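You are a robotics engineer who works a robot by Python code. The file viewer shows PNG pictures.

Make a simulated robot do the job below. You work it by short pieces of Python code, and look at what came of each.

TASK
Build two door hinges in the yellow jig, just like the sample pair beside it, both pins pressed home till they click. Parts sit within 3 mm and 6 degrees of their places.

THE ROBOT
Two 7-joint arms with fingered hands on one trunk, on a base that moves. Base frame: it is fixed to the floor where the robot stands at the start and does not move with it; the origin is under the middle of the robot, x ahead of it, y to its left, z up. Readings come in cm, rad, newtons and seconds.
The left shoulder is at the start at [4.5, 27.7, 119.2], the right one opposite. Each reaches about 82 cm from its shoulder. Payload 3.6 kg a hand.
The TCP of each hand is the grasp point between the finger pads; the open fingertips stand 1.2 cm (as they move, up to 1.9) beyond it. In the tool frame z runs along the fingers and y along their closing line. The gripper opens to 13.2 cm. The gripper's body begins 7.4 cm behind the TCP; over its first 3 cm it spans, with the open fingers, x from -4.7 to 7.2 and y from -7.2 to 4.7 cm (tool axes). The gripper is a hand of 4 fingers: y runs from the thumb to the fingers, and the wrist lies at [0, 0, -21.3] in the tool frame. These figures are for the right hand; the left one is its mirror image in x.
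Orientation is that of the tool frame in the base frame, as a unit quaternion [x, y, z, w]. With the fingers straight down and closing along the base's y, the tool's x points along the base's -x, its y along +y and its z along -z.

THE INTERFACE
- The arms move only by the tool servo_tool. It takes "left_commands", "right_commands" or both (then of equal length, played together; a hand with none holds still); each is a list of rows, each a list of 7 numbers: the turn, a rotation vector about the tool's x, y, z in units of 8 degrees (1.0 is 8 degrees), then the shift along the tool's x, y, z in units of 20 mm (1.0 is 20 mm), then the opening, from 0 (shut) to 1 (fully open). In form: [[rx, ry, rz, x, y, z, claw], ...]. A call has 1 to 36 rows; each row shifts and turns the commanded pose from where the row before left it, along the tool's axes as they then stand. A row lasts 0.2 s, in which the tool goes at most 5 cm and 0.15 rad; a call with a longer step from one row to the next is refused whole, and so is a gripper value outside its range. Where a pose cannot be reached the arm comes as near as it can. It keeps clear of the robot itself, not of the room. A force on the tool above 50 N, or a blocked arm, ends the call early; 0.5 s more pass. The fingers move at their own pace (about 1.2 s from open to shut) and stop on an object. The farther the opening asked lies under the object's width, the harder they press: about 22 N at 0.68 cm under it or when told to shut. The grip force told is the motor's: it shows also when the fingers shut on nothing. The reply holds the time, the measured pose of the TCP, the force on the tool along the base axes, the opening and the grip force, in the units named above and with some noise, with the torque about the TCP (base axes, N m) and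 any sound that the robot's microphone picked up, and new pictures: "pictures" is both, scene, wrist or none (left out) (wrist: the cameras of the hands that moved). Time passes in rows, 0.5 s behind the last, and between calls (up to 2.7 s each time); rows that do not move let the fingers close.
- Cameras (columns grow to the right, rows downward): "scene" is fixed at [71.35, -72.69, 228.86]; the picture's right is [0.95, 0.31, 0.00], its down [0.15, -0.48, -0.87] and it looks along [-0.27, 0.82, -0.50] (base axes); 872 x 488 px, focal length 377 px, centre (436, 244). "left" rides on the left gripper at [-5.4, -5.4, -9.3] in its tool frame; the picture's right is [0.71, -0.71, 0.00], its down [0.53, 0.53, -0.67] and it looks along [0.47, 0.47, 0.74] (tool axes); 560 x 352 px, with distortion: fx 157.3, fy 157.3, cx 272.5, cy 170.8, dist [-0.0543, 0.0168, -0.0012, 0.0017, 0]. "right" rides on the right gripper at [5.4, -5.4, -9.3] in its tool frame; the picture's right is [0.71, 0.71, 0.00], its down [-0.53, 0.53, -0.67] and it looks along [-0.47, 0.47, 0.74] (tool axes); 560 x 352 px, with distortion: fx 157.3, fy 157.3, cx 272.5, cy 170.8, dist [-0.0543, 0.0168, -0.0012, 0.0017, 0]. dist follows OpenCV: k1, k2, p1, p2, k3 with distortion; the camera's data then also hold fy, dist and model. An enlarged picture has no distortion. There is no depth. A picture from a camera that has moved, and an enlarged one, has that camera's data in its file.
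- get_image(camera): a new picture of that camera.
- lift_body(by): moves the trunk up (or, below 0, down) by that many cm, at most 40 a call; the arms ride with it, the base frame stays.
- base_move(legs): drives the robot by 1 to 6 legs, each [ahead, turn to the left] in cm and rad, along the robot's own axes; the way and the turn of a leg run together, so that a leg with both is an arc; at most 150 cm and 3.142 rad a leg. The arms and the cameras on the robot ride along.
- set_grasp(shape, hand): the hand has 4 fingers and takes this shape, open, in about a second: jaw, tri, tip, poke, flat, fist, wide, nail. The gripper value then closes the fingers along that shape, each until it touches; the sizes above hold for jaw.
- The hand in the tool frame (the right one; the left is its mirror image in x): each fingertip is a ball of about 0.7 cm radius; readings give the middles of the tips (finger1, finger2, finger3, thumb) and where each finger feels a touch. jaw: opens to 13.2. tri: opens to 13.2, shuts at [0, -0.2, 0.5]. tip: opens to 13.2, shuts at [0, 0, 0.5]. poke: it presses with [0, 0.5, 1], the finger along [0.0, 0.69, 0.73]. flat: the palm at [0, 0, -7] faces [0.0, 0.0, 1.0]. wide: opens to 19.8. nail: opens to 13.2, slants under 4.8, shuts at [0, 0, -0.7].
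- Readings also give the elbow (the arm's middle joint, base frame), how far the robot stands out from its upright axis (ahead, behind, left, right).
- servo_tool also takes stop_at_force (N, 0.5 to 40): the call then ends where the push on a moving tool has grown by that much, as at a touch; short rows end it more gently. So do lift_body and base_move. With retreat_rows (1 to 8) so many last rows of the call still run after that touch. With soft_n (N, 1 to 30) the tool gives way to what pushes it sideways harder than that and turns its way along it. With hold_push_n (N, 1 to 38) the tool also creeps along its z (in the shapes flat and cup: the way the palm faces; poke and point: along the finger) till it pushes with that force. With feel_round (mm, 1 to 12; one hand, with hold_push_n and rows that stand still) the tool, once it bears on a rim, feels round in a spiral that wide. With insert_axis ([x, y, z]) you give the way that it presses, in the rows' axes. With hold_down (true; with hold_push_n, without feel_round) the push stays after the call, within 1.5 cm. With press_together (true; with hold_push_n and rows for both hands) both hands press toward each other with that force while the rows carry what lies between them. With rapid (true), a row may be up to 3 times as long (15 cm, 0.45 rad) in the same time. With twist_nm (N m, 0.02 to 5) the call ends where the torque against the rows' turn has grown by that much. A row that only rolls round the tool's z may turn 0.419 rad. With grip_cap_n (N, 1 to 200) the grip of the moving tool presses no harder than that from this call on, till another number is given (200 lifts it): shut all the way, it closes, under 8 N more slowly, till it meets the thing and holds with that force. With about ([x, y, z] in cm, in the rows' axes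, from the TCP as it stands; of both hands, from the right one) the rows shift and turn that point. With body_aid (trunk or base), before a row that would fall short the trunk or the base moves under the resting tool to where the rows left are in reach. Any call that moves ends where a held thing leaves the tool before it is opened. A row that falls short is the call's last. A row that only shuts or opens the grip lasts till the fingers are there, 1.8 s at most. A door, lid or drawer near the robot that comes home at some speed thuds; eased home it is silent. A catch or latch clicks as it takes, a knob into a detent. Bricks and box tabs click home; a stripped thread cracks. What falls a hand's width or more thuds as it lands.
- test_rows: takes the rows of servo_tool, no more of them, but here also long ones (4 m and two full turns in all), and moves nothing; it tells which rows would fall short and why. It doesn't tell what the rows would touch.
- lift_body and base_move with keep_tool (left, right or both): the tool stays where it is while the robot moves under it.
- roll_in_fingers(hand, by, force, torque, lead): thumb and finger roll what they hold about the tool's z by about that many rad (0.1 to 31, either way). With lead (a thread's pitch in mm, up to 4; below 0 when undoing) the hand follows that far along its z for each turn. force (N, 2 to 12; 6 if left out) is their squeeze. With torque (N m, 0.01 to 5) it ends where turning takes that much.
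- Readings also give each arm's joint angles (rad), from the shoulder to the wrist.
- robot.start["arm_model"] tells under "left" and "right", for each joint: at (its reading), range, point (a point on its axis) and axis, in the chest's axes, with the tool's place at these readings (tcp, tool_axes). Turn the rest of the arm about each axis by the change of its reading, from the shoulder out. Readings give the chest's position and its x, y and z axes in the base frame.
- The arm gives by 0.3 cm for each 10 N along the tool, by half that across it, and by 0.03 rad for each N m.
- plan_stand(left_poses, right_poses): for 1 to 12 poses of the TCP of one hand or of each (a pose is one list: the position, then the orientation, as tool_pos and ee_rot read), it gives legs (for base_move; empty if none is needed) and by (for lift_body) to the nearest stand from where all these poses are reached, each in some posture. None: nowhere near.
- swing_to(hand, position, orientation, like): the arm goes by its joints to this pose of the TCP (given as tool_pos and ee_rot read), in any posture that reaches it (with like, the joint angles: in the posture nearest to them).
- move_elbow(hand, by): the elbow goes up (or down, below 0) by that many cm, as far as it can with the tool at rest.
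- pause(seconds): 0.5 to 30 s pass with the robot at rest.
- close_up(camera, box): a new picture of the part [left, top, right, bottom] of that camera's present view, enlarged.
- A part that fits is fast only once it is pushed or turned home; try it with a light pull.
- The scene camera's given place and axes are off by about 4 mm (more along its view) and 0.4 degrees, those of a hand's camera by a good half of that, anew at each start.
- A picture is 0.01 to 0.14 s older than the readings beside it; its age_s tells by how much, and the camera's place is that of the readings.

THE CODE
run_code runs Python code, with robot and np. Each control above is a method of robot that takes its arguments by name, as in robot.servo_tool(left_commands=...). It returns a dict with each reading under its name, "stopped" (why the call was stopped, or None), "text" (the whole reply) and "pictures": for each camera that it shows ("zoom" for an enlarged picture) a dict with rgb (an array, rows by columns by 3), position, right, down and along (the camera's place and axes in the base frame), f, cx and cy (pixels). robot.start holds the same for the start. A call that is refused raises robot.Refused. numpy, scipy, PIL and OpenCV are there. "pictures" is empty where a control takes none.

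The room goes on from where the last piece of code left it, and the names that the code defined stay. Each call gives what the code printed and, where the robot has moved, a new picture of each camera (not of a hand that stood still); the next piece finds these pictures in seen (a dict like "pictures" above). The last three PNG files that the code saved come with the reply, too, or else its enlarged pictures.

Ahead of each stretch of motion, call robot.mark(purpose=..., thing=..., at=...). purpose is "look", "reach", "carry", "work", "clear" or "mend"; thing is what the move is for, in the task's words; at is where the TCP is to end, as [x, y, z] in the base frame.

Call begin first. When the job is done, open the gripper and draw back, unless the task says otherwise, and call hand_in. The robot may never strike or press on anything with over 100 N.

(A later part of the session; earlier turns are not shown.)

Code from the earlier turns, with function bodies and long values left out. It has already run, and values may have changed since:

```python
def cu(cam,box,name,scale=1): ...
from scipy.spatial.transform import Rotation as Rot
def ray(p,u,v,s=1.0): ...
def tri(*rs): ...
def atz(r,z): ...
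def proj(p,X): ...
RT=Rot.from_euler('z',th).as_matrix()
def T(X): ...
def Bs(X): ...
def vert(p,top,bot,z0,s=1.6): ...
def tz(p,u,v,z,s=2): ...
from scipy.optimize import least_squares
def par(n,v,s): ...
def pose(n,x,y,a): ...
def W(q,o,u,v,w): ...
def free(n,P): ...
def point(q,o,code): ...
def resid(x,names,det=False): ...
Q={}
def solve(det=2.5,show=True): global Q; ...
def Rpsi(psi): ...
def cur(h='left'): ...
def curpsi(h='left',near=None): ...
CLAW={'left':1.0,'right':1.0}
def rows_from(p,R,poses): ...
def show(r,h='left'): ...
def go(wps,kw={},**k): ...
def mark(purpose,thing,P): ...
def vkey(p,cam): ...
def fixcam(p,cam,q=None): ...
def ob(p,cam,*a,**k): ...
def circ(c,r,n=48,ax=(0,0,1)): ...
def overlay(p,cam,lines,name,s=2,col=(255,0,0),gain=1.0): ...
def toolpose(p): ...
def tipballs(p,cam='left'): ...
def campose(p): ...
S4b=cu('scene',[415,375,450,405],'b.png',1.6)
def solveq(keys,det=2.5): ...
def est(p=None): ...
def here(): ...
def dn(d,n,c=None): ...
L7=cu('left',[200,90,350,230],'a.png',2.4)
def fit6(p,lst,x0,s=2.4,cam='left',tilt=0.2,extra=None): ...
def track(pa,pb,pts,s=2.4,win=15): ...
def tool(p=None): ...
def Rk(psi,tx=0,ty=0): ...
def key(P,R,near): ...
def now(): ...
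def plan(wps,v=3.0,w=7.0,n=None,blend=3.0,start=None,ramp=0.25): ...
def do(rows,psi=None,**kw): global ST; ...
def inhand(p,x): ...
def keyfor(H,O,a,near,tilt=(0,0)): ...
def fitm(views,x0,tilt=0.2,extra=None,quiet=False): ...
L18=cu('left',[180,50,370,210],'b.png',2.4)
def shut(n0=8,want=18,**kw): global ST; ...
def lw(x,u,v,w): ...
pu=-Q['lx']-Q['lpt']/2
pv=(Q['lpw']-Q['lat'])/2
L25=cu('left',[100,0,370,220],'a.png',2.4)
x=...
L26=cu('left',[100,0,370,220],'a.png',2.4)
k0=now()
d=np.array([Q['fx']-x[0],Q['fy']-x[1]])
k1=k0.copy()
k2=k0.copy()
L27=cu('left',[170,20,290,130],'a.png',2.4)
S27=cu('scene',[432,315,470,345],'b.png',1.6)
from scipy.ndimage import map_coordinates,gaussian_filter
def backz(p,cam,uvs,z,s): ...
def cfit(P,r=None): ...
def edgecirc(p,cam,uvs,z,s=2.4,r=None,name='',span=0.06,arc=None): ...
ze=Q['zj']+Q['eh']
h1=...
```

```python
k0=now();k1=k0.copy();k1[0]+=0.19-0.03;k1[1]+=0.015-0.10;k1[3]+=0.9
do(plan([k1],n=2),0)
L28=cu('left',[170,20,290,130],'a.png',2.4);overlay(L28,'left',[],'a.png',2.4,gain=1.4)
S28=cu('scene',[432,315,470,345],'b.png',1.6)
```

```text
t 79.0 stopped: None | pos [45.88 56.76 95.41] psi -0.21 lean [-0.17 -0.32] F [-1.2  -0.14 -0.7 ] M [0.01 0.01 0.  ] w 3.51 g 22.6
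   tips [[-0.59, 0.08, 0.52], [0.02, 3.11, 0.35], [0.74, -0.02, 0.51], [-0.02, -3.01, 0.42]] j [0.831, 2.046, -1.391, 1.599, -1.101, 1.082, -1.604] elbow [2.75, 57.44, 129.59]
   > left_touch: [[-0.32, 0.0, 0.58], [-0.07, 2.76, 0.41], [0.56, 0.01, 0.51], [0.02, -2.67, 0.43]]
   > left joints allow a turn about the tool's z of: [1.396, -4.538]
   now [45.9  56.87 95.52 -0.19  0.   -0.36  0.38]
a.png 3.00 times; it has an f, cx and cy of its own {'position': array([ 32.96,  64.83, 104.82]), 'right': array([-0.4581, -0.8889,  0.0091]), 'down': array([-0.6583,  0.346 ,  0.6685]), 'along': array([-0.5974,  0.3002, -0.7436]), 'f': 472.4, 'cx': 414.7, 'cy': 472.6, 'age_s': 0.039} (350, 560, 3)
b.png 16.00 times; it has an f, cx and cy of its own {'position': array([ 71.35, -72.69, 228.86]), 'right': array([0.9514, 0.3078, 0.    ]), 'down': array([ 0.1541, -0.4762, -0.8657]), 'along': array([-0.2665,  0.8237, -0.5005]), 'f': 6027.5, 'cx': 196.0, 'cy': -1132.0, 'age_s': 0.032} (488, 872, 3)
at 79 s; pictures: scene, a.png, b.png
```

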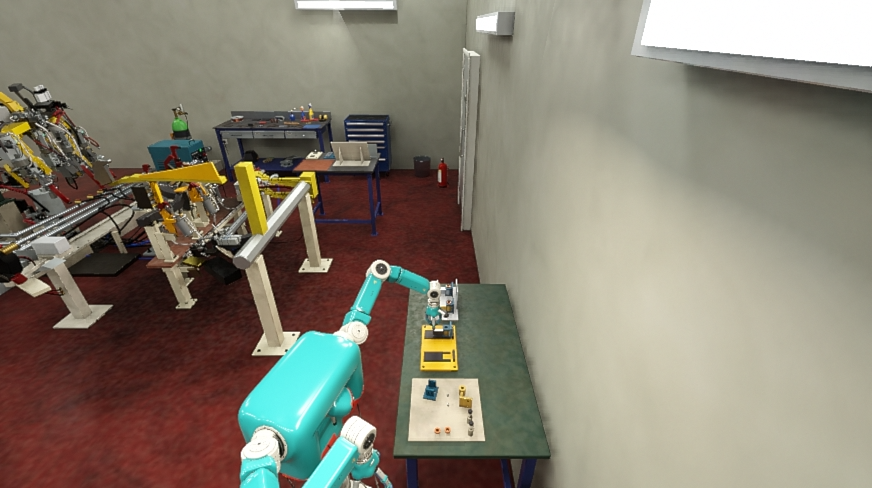

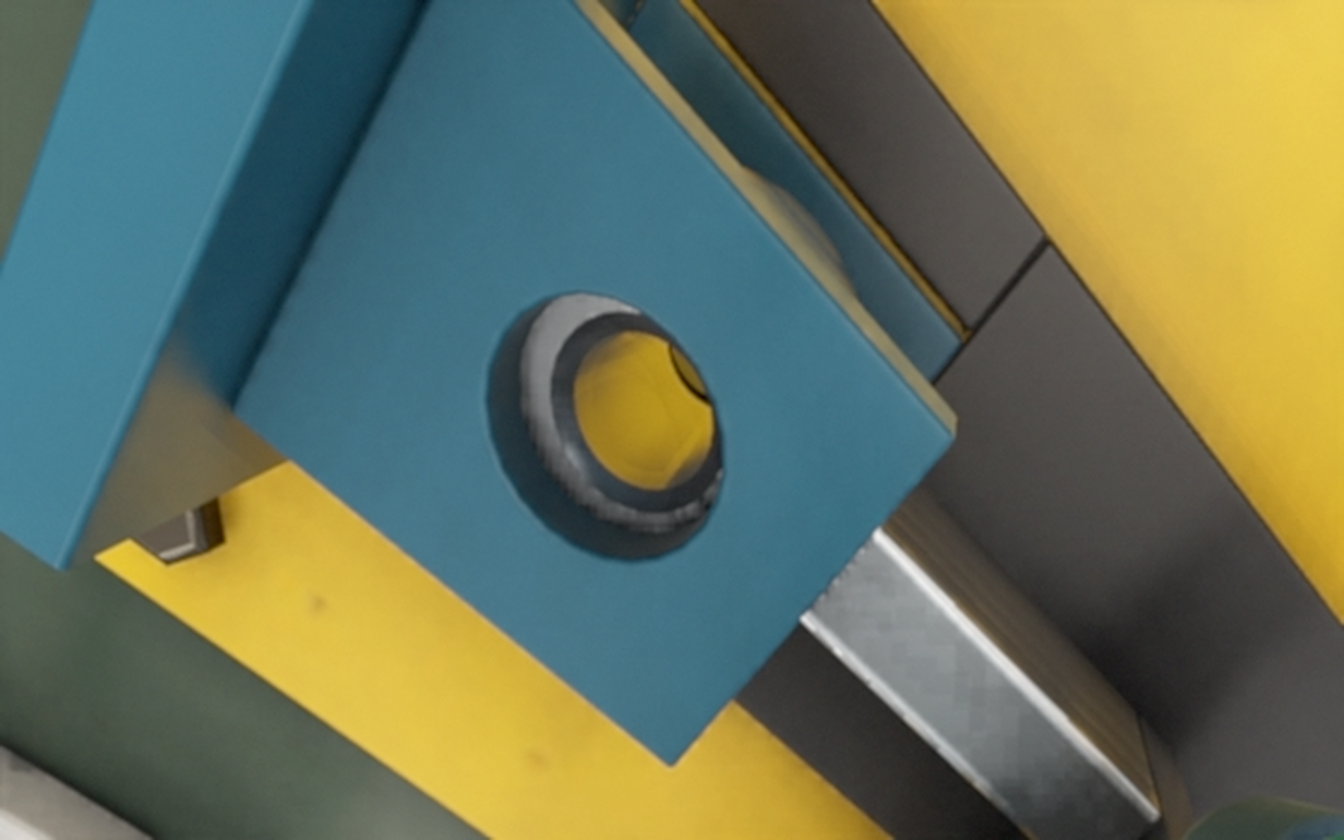

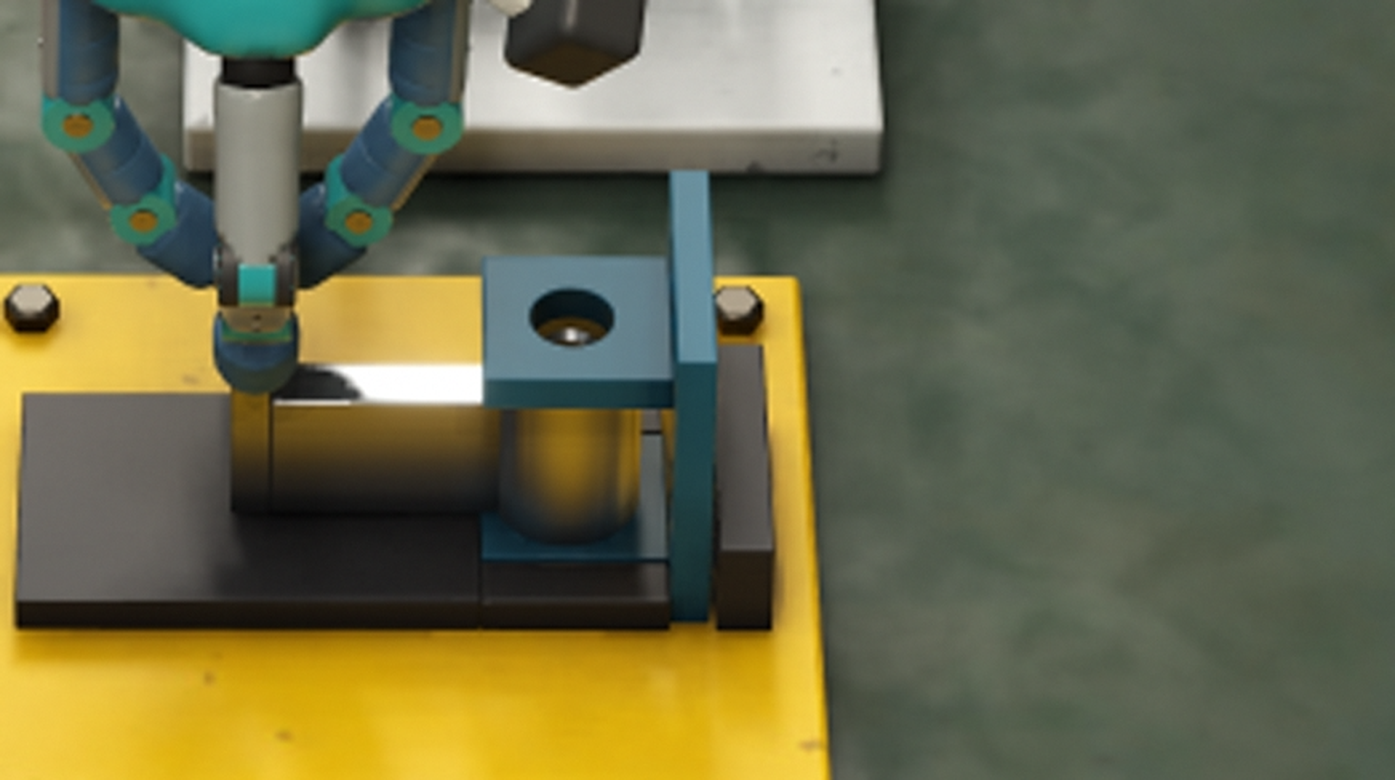

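```python
h1=edgecirc(L28,'left',[(487,395),(575,292),(632,561),(725,445),(515,495),(685,352),(515,318),(712,505),(570,543)],ze,name='hole top')
b1=edgecirc(L28,'left',[(551,385),(565,342),(615,313),(575,458),(620,503),(665,512)],94.0,name='chamfer')
print('offset',b1[:2]-h1[:2],backz(S28,'scene',[(500,505),(639,505),(569,545),(568,495)],Q['zj']+0.78,1.6))
# lying bracket: model point (u,v,w) -> along top direction d: w, up: eb+pt-u
pose('y',44.3,23.5,np.radians(-103))
ly=lambda u,v,w:f'{w},{v},eb+pt-({u})'
ob(S4b,'scene',1.6,'y',[(ly('eb','-pw','ph'),450,585),(ly('eb+pt','-pw','ph'),451,613),(ly('eb','pw','ph'),775,644),(ly('eb+pt','pw','ph'),772,672),(ly('eb','pw','0'),855,308),(ly('eb','-pw','0'),543,254),(ly('-ef','-ew','0'),597,115),(ly('-ef','ew','0'),800,150),(ly('-ef','-ew','et'),589,148),(ly('-ef','ew','et'),793,184),(ly('-ef','-ew','eh'),524,376),(ly('-ef','ew','eh'),732,414),(ly('eb','ew','eh'),731,559),(ly('eb','-ew','eh'),526,523)],2.5)
ob(L7,'left',2.4,'y',[(ly('eb+pt','pw','ph'),621,602),(ly('eb','-pw','ph'),737,722),(ly('-ef','ew','eh'),592,793),(ly('-ef','ew','eh-et'),570,799),(ly('eb','ew','eh'),599,665)],2.5)
ob(L18,'left',2.4,'y',[(ly('eb+pt','-pw','ph'),444,586),(ly('eb','-pw','ph'),440,600),(ly('-ef','-ew','eh'),348,668),(ly('-ef','-ew','eh-et'),324,673),(ly('-ef','ew','eh'),287,568)],2.5)
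solveq(['z','y','e','p'])
print(np.degrees(Q['ya']),W(Q,'y',5.1,0,3.3))
```

```text
hole top picks [52.237 54.77   0.845] 0.008 edges [52.226 54.773  0.846] 0.006 43 / 45
chamfer picks [52.186 54.782  0.683] 0.008 edges [52.189 54.792  0.686] 0.004 27 / 30
offset [-0.03700797  0.01885578] [[50.85810589 54.37358932 90.26046332]
 [53.67226334 54.35965966 90.26046332]
 [52.22015687 53.23078082 90.26046332]
 [52.24352372 54.65254719 90.26046332]]
   left b2 eb,ew,eh [2.2 2.2]
   left b2 eb,pw,ph [-2.2 -1.3]
   left j 0,sp-railin,padh [-1.5  2.1]
ef=1.741 eb=2.032 pt=0.751 ew=1.776 pw=2.773 ph=6.901 eh=5.484 et=0.715 padh=0.690 padl=9.312 padw=2.954 zt=88.730 zj=89.484 p1_x=60.319 p1_y=0.377 p1_z=95.804 p2_x=60.512 p2_y=5.739 p2_z=95.590 yx=45.305 yy=22.933 ya=-1.787
-102.36567191502208 [44.21242062 17.95163735 92.0303466 ]
at 79 s; pictures: none, as the robot has not moved
```

```python
k0=now();mark('clear','silver leaf',(k0[0]-1,k0[1],100))
k0[4]=0.43
do([[0,0,0,0,0,0,0.43]]+dn(0,1,0.43)+plan([(k0[0],k0[1],98.2,k0[3],0.43)],n=3,start=k0),0)
L29=cu('left',[170,20,290,130],'a.png',2.4);overlay(L29,'left',[],'a.png',2.4,gain=1.4)
py=np.degrees(Q['ya'])+180;pv_=W(Q,'y',5.08,0,0)
mark('mend','fallen hinge bracket',(pv_[0],pv_[1],91))
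k0=now()
go([(k0[0]-0.5,k0[1]-2,101,5,0.5),(pv_[0],pv_[1]+2,101,py-5,0.9),(pv_[0],pv_[1],98.5,py,1.0)],v=3.2)
ST=robot.set_grasp(shape='tip',hand='left');CLAW['left']=1.0;show(ST)
L30=cu('left',[180,50,370,210],'b.png',2.4);overlay(L30,'left',[],'b.png',2.4,gain=1.5)
```

```text
t 81.6 stopped: None | pos [45.99 56.74 98.27] psi -0.21 lean [0.26 0.19] F [ 0.1  -0.35 -0.5 ] M [-0.05 -0.02 -0.04] w 5.81 g 0.0
   tips [[-3.47, -0.01, 0.53], [0.02, 3.55, 0.51], [3.5, 0.0, 0.49], [0.04, -3.55, 0.45]] j [0.85, 2.089, -1.346, 1.614, -1.107, 1.14, -1.593] elbow [1.38, 56.58, 130.36]
   > left joints allow a turn about the tool's z of: [1.396, -4.538]
   now [45.86 56.75 98.3  -0.1   0.43  0.16 -0.22]
a.png 3.00 times; it has an f, cx and cy of its own {'position': array([ 32.89,  64.61, 107.61]), 'right': array([-0.4567, -0.8896, -0.0047]), 'down': array([-0.6636,  0.3372,  0.6678]), 'along': array([-0.5925,  0.3081, -0.7443]), 'f': 472.4, 'cx': 414.7, 'cy': 472.6, 'age_s': 0.039} (350, 560, 3)
t 85.4 stopped: None | pos [44.18 18.02 98.46] psi 77.66 lean [-0.21  0.14] F [ 0.   0.  -0.1] M [-0.02 -0.03 -0.02] w 13.19 g 0.1
   tips [[-7.23, -0.06, 0.45], [-0.03, 7.24, 0.49], [7.27, -0.03, 0.56], [-0.01, -7.27, 0.57]] j [1.161, 1.382, -1.051, 2.203, -1.506, 1.534, 1.176] elbow [20.34, 54.4, 120.81]
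   > left joints allow a turn about the tool's z of: [4.189, -1.745]
   now [44.15 18.02 98.42 77.67  1.    0.22  0.32]
t 86.3 stopped: None | pos [44.17 18.04 98.48] psi 77.59 lean [-0.21  0.14] F [-0.48  0.15 -0.3 ] M [-0.03 -0.    0.  ] w 13.2 g 0.0
   tips [[-9.35, -0.01, -0.75], [-0.03, 7.24, 0.49], [9.24, 0.01, -0.63], [-0.01, -7.27, 0.57]] j [1.161, 1.384, -1.051, 2.203, -1.504, 1.534, 1.173] elbow [20.34, 54.4, 120.81]
b.png 2.11 times; it has an f, cx and cy of its own {'position': array([ 41.33,  36.59, 107.72]), 'right': array([ 0.7716, -0.6362, -0.0053]), 'down': array([-0.4692, -0.5746,  0.6706]), 'along': array([-0.4296, -0.5149, -0.7418]), 'f': 332.4, 'cx': 275.4, 'cy': 264.9, 'age_s': 0.041} (350, 560, 3)
at 86 s; pictures: scene, left, a.png, b.png
```

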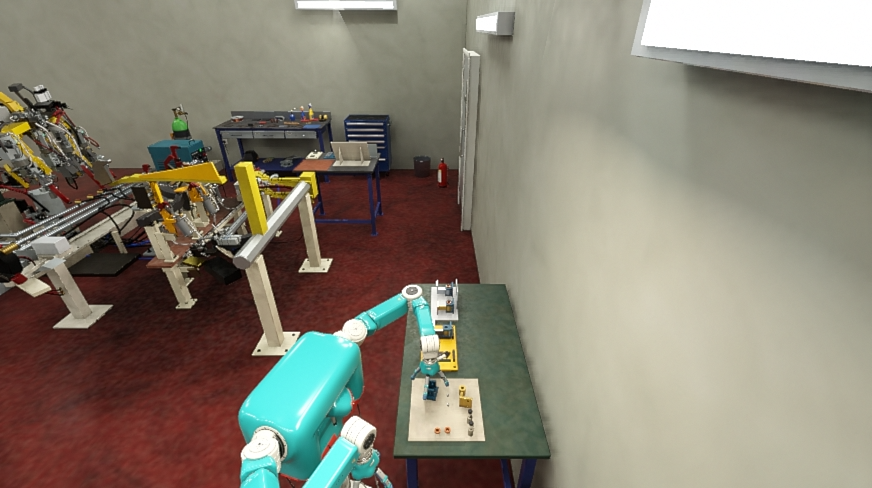

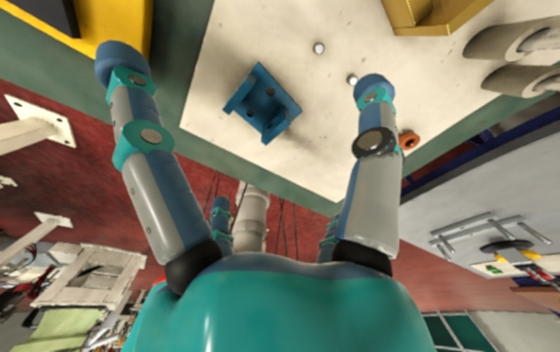

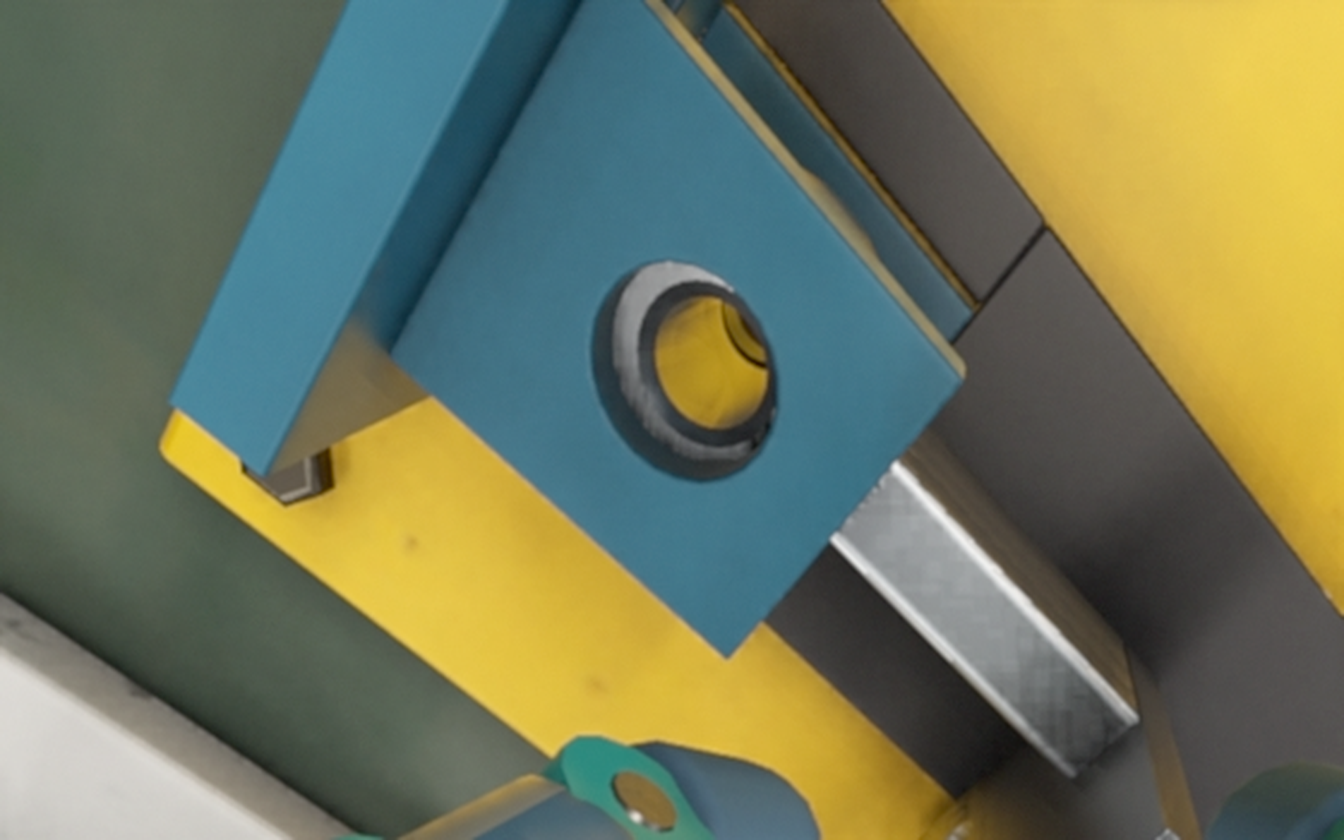

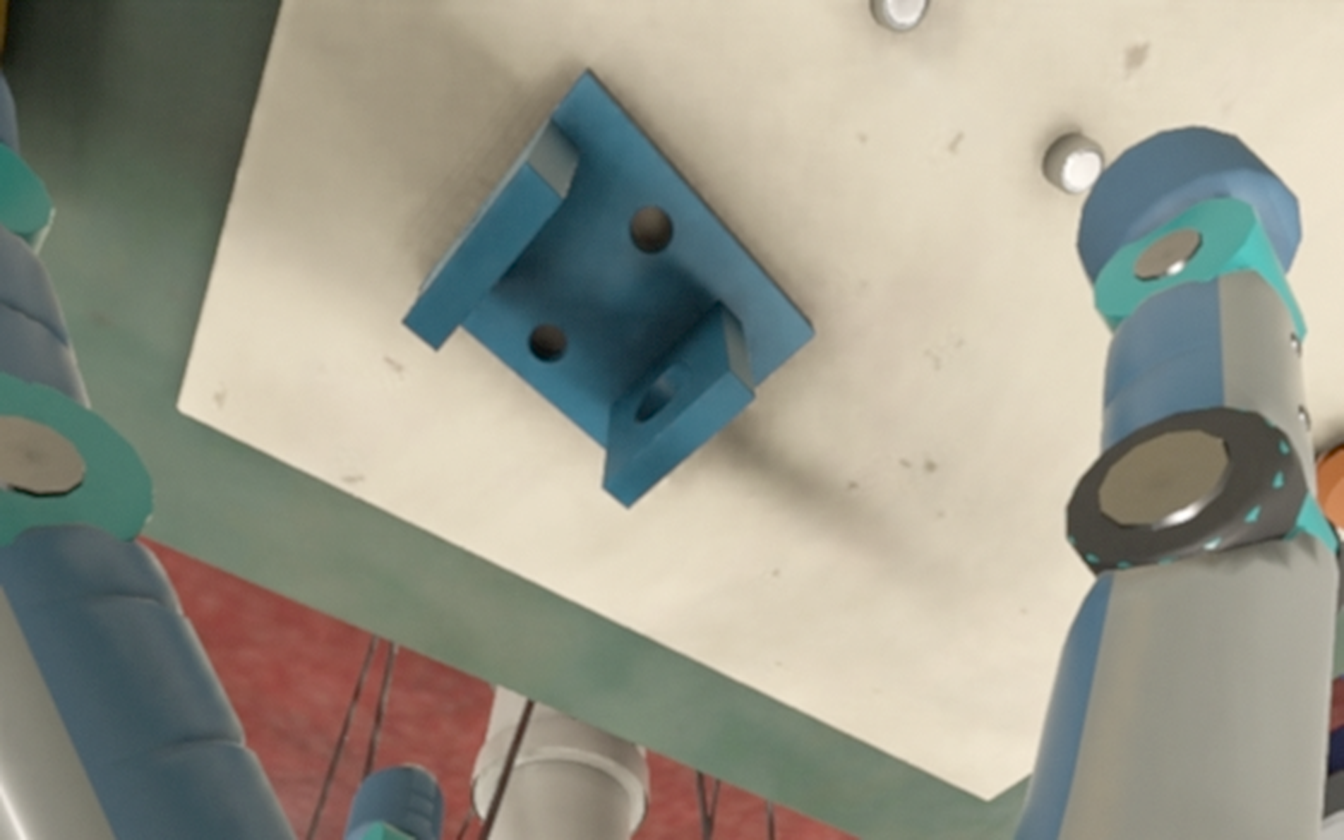

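```python
ob(L30,'left',2.4,'y',[(ly('-ef','ew','0'),528,164),(ly('-ef','ew','et'),562,199),(ly('-ef','-ew','0'),402,322),(ly('-ef','-ew','et'),437,351),(ly('-ef','ew','eh-et'),728,369),(ly('-ef','ew','eh'),755,398),(ly('-ef','-ew','eh-et'),603,486),(ly('-ef','-ew','eh'),628,508),(ly('eb','pw','0'),586,71),(ly('eb','pw','ph'),816,333)])
ob(L30,'left',2.4,None,[('k2',1078,170),('c1',178,407)])
solveq(['z','y','e','left'])
dy=np.array([np.cos(Q['ya']),np.sin(Q['ya']),0]);E0=W(Q,'y',0,0,0);py=np.degrees(Q['ya'])+180
wp_=Q['eh']-Q['et']/2-0.04;ap_=1.8
def pivkey(theta,phi,claw,lift=0,fwd=0):
    t=np.radians(theta);P=E0+dy*(wp_*np.cos(t)-ap_*np.sin(t)-fwd)+np.array([0,0,wp_*np.sin(t)+ap_*np.cos(t)+lift])
    tx,ty=-dy[1]*phi,dy[0]*phi;R=Rk(py,tx,ty)
    return np.array([*(P-0.45*R.apply([0,0,1])),py,claw,tx,ty])
k=pivkey(0,8,0.37);print(k,Rk(*k[[3,5,6]]).apply([[9.5,0,-0.8],[-9.5,0,-0.8]])+k[:3])
ka=k.copy();ka[2]+=4;ka[4]=0.42
do(plan([ka,k],v=1.5,blend=1),py,stop_at_force=5)
L31=cu('left',[200,90,350,230],'b.png',2.4);overlay(L31,'left',[],'b.png',2.4,gain=1.6)
```

```text
left b2 eb,ew,eh [2.1 2.2]
   left b2 eb,pw,ph [-2.2 -1.3]
   left j 0,sp-railin,padh [-1.5  2.1]
leftt0=-0.177 leftr0=0.000 leftt1=-0.229 leftr1=0.001 leftt2=0.104 leftr2=0.001 ef=1.742 eb=2.033 ew=1.773 eh=5.494 et=0.724 zt=88.721 zj=89.480 yx=45.299 yy=22.940 ya=-1.786
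[44.19682864 17.90497618 90.96630988 77.65405107  0.37        7.81499535 -1.71051095] [[42.16155897  8.6062208  90.43637988]
 [46.18448687 26.98620413 93.08066879]]
t 89.8 stopped: None | pos [44.38 17.79 90.99] psi 77.48 lean [2.19 7.45] F [0.53 0.67 0.  ] M [0.01 0.02 0.01] w 4.98 g 0.2
   tips [[-9.5, -0.01, -0.76], [-0.02, 3.13, 0.49], [9.38, 0.0, -0.82], [-0.02, -3.17, 0.47]] j [1.086, 1.23, -1.187, 2.176, -1.765, 1.56, 1.276] elbow [23.27, 52.51, 116.73]
   > left joints allow a turn about the tool's z of: [4.189, -1.745]
   now [44.32 17.86 91.02 77.52  0.37  7.45 -2.19]
b.png 2.45 times; it has an f, cx and cy of its own {'position': array([ 41.54,  35.18, 101.01]), 'right': array([ 0.7709, -0.6307, -0.0888]), 'down': array([-0.4713, -0.6587,  0.5865]), 'along': array([-0.4285, -0.4102, -0.8051]), 'f': 384.7, 'cx': 274.3, 'cy': 201.9, 'age_s': 0.021} (350, 560, 3)
at 90 s; pictures: scene, left, b.png
```

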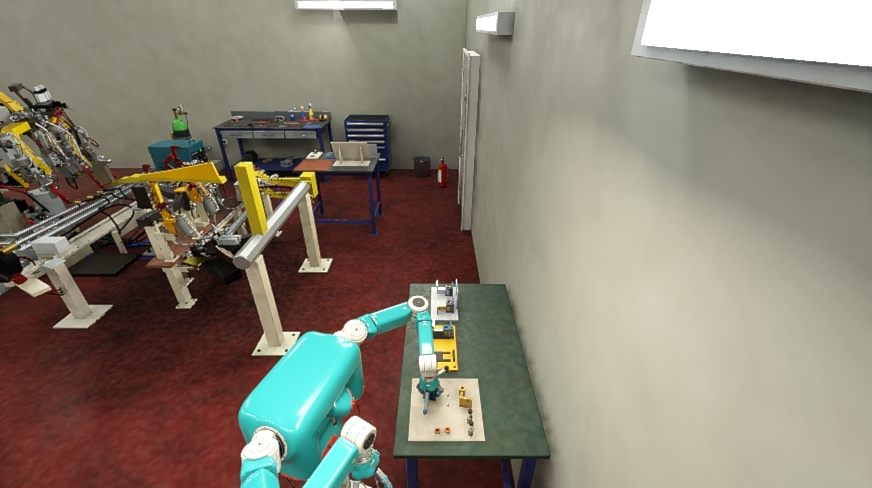

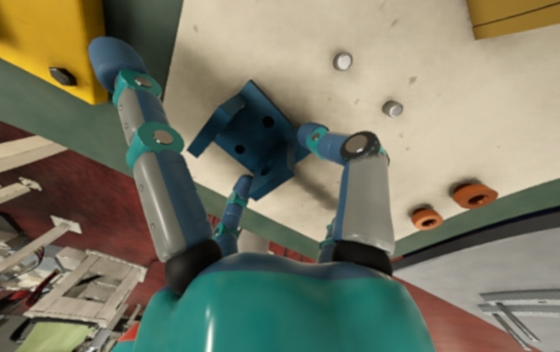

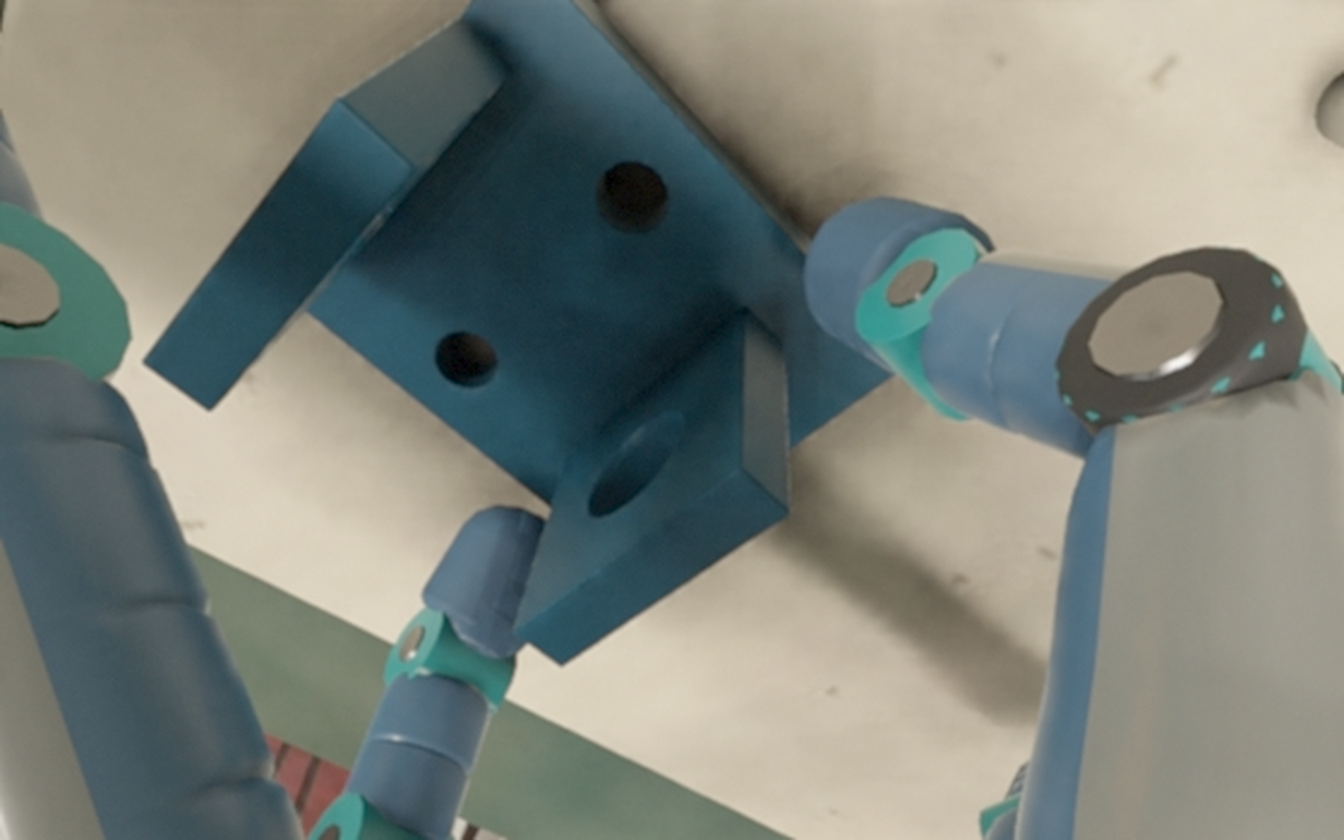

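```python
def fitR(views,P0,R0):
    V=[(fixcam(p,cam),s,np.array([eval(e,{},dict(Q)) for e,u,v in lst],float),np.array([(u,v) for e,u,v in lst],float),sg) for p,cam,s,sg,lst in views]
    def f(x):
        R=Rot.from_rotvec(x[3:])*R0;r=[]
        for pp,s,M,uv,sg in V: r+=list(((proj(pp,Bs(R.apply(M)+x[:3]))*s-uv)/sg).ravel())
        return r
    r=least_squares(f,[*P0,0,0,0]);print('res',np.round(r.fun,1));return r.x[:3],Rot.from_rotvec(r.x[3:])*R0
def brpose(theta):
    t=np.radians(theta);w=dy*np.cos(t)+np.array([0,0,np.sin(t)]);u=dy*np.sin(t)-np.array([0,0,np.cos(t)])
    R=Rot.from_matrix(np.stack([u,np.cross(w,u),w],1));return E0-u*(Q['eb']+Q['pt']),R
def report(p,P,R):
    Pt,Rt=tool(p);w=R.apply([0,0,1]);print('theta %.1f'%np.degrees(np.arctan2(w[2],w@dy)),'roll %.1f'%np.degrees(np.arcsin(R.apply([0,1,0])[2])),'edge',np.round(P+R.apply([Q['eb']+Q['pt'],0,0]),2),'E0',np.round(E0,2))
    for y_ in (1.78,-1.78):
        c=R.inv().apply(Pt+Rt.apply([0,y_,0.45])-P);print('  contact a=%.2f v=%.2f w=%.2f'%(Q['eb']+Q['pt']-c[0],c[1],c[2]))
P,R=fitR([(L31,'left',2.4,2,[('-ef,ew,0',339,100),('-ef,ew,et',414,169),('-ef,-ew,0',143,363),('-ef,-ew,et',210,411),('-ef,ew,eh-et',742,472),('-ef,ew,eh',789,513),('-ef,-ew,eh-et',513,630),('-ef,-ew,eh',562,666),('eb,ew,eh-et',746,311)])],*brpose(0))
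report(L31,P,R);print(Q['eh']-Q['et'],Q['eh'])
```

```text
res [ 1.2  0.5 -0.2 -0.6  0.7  0.3 -0.3  0.  -0.8 -1.1 -0.4  0.5  0.2  1.8 -1.3  0.6  0.6 -2.4]
theta 0.4 roll 0.2 edge [45.32 22.95 88.74] E0 [45.3  22.94 88.72]
  contact a=1.79 v=-1.66 w=5.13
  contact a=1.81 v=1.90 w=5.14
4.7693257650403575 5.493770034319198
at 90 s; pictures: none, as the robot has not moved
```

```python
ok=shut(3,want=12,grip_cap_n=14)
wp_=5.13
def arc(th0,th1,ph0,ph1,n,l0=0,l1=0,f0=0,f1=0):
    k0=now();off=k0-pivkey(th0,ph0,0,l0,f0);off[3:5]=0;out=[]
    for i in range(1,n+1):
        s_=(1-np.cos(np.pi*i/n))/2
        k=pivkey(th0+(th1-th0)*s_,ph0+(ph1-ph0)*s_,0,l0+(l1-l0)*s_,f0+(f1-f0)*s_)+off*(1-0.5*s_);out.append((k[:3],Rk(k[3],k[5],k[6]),0.0))
    return rows_from(k0[:3],Rk(k0[3],k0[5],k0[6]),out)
if ok:
    do(arc(0,45,8,6,10),py)
    L32=cu('left',[200,70,350,210],'a.png',2.4);overlay(L32,'left',[],'a.png',2.4,gain=1.6)
    S32=cu('scene',[410,365,455,410],'b.png',1.6)
```

```text
t 91.7 stopped: None | pos [44.36 17.8  90.95] psi 77.48 lean [2.19 7.45] F [ 0.67 -0.22  0.  ] M [0.   0.01 0.01] w 3.06 g 13.8
   tips [[-8.06, 0.05, 0.11], [-0.03, 2.29, 0.48], [8.42, 0.06, -0.02], [0.04, -2.18, 0.5]] j [1.086, 1.23, -1.187, 2.178, -1.766, 1.56, 1.276] elbow [23.27, 52.51, 116.73]
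   > left_mean force: [0.0, -0.17, -0.03]
   > left_touch: [-, [-0.08, 1.95, 0.48], -, [-0.06, -1.66, 0.5]]
   > right_mean force: [0.02, -0.09, 0.01]
   > left joints allow a turn about the tool's z of: [4.189, -1.745]
t 94.1 stopped: None | pos [44.81 20.55 94.07] psi 77.75 lean [1.4  5.83] F [-0.47 -0.48 -2.6 ] M [-0.02  0.01  0.03] w 3.06 g 13.9
   tips [[-7.61, 0.02, 0.43], [-0.03, 2.29, 0.48], [7.62, 0.01, 0.37], [0.04, -2.18, 0.5]] j [1.089, 1.367, -1.121, 2.201, -1.662, 1.539, 1.176] elbow [20.08, 54.72, 119.15]
   > left_touch: [-, [-0.04, 1.92, 0.48], -, [0.09, -1.72, 0.5]]
   > left joints allow a turn about the tool's z of: [4.189, -1.745]
   now [44.82 20.56 94.15 77.77  0.    5.81 -1.33]
a.png 2.44 times; it has an f, cx and cy of its own {'position': array([ 41.21,  38.24, 103.96]), 'right': array([ 0.7736, -0.6296, -0.0725]), 'down': array([-0.4653, -0.6418,  0.6095]), 'along': array([-0.4303, -0.4377, -0.7894]), 'f': 383.4, 'cx': 274.3, 'cy': 252.6, 'age_s': 0.022} (350, 560, 3)
b.png 10.84 times; it has an f, cx and cy of its own {'position': array([ 71.35, -72.69, 228.86]), 'right': array([0.9514, 0.3078, 0.    ]), 'down': array([ 0.1541, -0.4762, -0.8657]), 'along': array([-0.2665,  0.8237, -0.5005]), 'f': 4085.3, 'cx': 474.0, 'cy': -1312.2, 'age_s': 0.016} (488, 872, 3)
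at 94 s; pictures: scene, left, a.png, b.png
```

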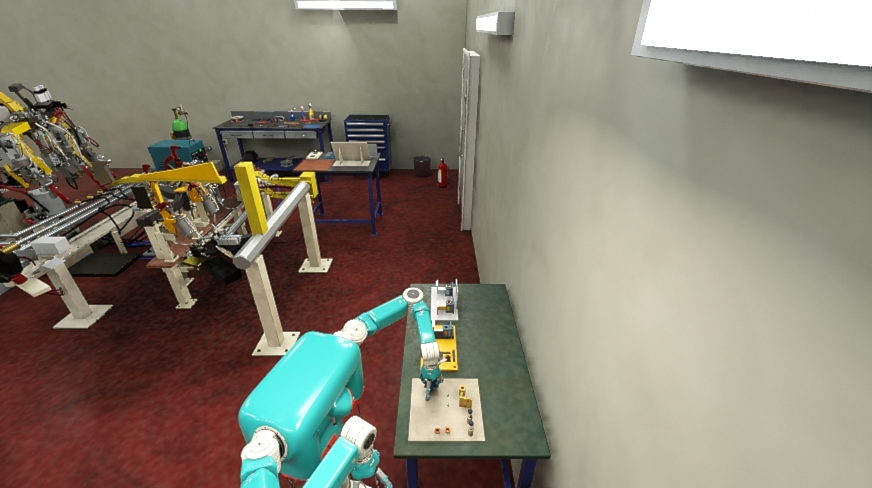

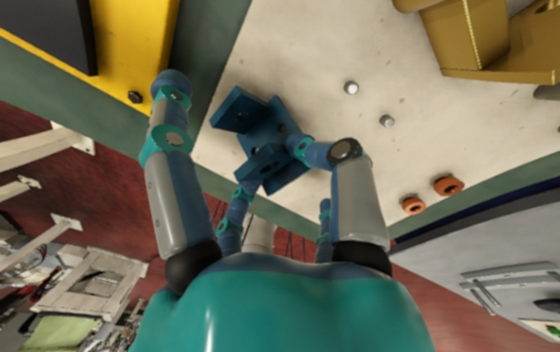

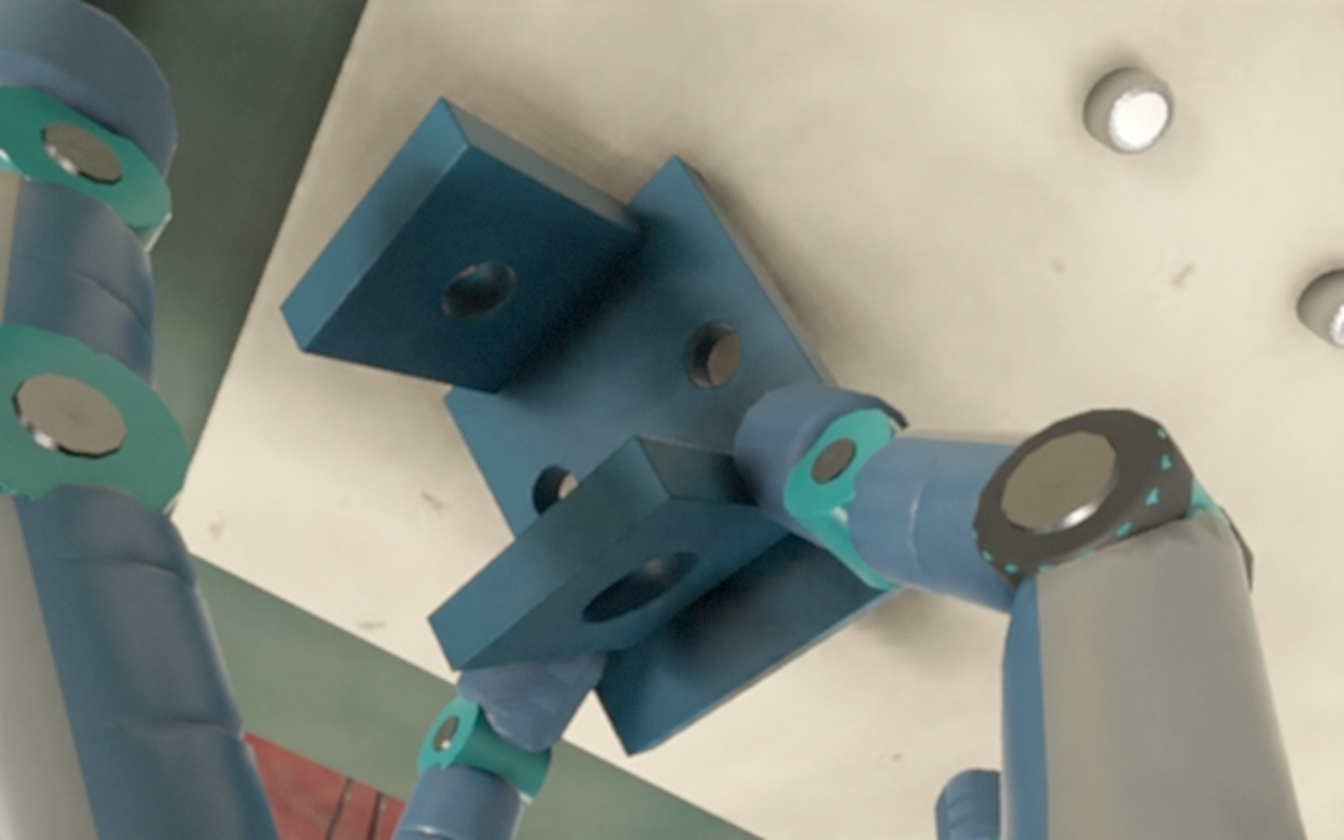

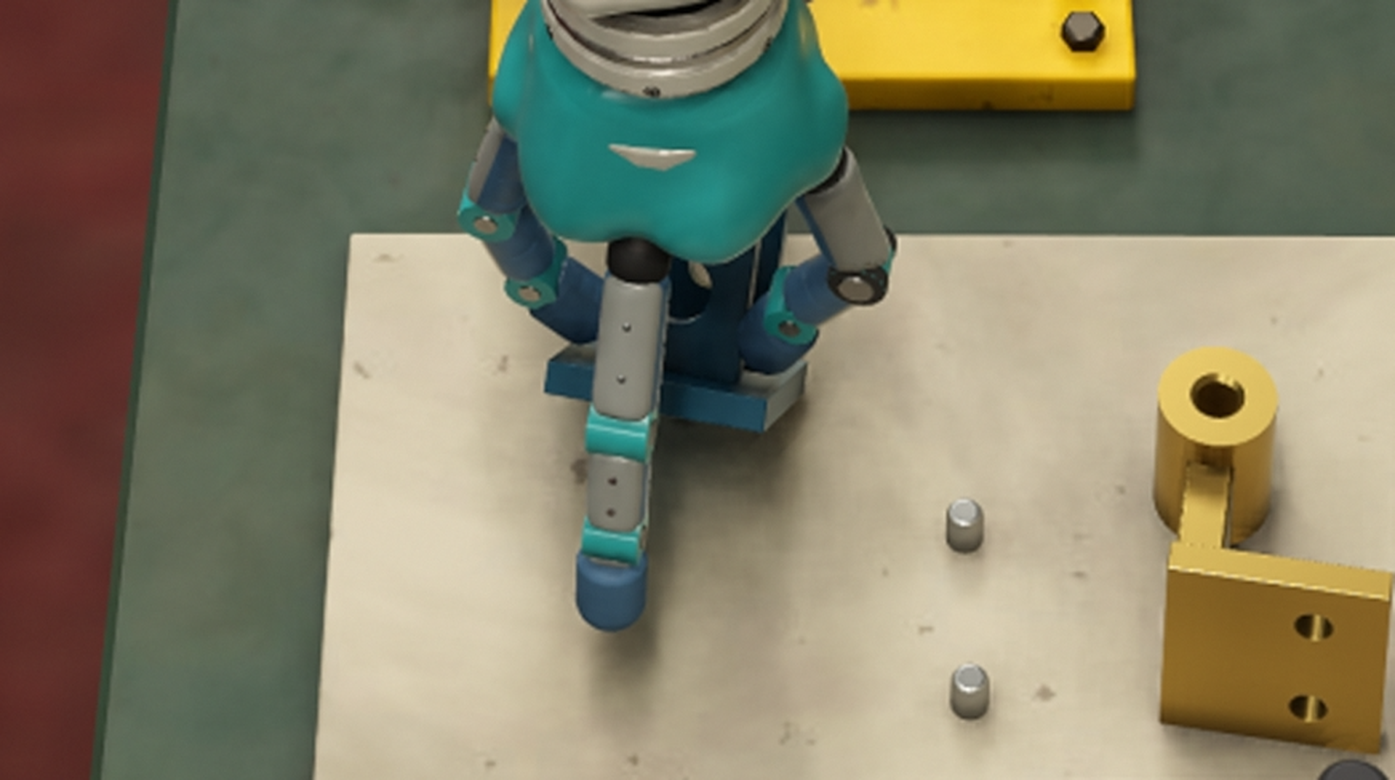

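```python
P,R=fitR([(L32,'left',2.4,2,[('-ef,ew,0',443,97),('-ef,ew,et',466,144),('-ef,-ew,0',280,308),('-ef,-ew,et',301,350),('-ef,ew,eh-et',638,436),('-ef,ew,eh',669,496),('-ef,-ew,eh-et',427,620),('-ef,-ew,eh',453,670),('eb,pw,0',674,156),('eb,-pw,0',443,399),('eb,-pw,ph',628,755)])],*brpose(45))
report(L32,P,R)
```

```text
res [-0.5  0.3  1.3  0.1 -0.   0.3 -0.2  0.9 -1.   0.1  0.4 -0.4  0.3 -1.  -0.1  0.4  0.4 -0.9 -0.5 -0.5 -0.4  0.7]
theta 42.4 roll -0.0 edge [45.27 23.11 88.82] E0 [45.3  22.94 88.72]
  contact a=1.88 v=-1.67 w=5.18
  contact a=1.89 v=1.89 w=5.16
at 94 s; pictures: none, as the robot has not moved
```

```python
wp_=5.17;ap_=1.88;E0=np.array([45.28,23.05,88.72])
do(arc(44,76,6,-23,9),py,stop_at_force=12)
L33=cu('left',[200,70,350,210],'a.png',2.4);overlay(L33,'left',[],'a.png',2.4,gain=1.6)
S33=cu('scene',[410,365,455,410],'b.png',1.6)
```

```text
t 96.4 stopped: None | pos [45.55 23.72 94.69] psi 77.73 lean [ -4.61 -21.95] F [-1.13 -0.9  -0.7 ] M [-0.01  0.04 -0.01] w 3.06 g 14.0
   tips [[-7.61, 0.02, 0.43], [-0.03, 2.29, 0.48], [7.62, 0.01, 0.37], [0.04, -2.18, 0.5]] j [0.803, 1.693, -0.993, 2.072, -1.182, 1.035, 0.562] elbow [10.91, 58.11, 122.74]
   > left_touch: [-, [-0.05, 1.9, 0.44], -, [-0.01, -1.67, 0.54]]
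   > left joints allow a turn about the tool's z of: [3.491, -2.443]
   now [ 45.52  23.82  94.78  77.8    0.   -22.5    4.76]
a.png 2.44 times; it has an f, cx and cy of its own {'position': array([ 40.45,  45.74, 101.25]), 'right': array([ 0.7683, -0.5769,  0.2774]), 'down': array([-0.5024, -0.2747,  0.8199]), 'along': array([-0.3968, -0.7692, -0.5009]), 'f': 383.4, 'cx': 274.3, 'cy': 252.6, 'age_s': 0.026} (350, 560, 3)
b.png 10.84 times; it has an f, cx and cy of its own {'position': array([ 71.35, -72.69, 228.86]), 'right': array([0.9514, 0.3078, 0.    ]), 'down': array([ 0.1541, -0.4762, -0.8657]), 'along': array([-0.2665,  0.8237, -0.5005]), 'f': 4085.3, 'cx': 474.0, 'cy': -1312.2, 'age_s': 0.02} (488, 872, 3)
at 96 s; pictures: scene, left, a.png, b.png
```

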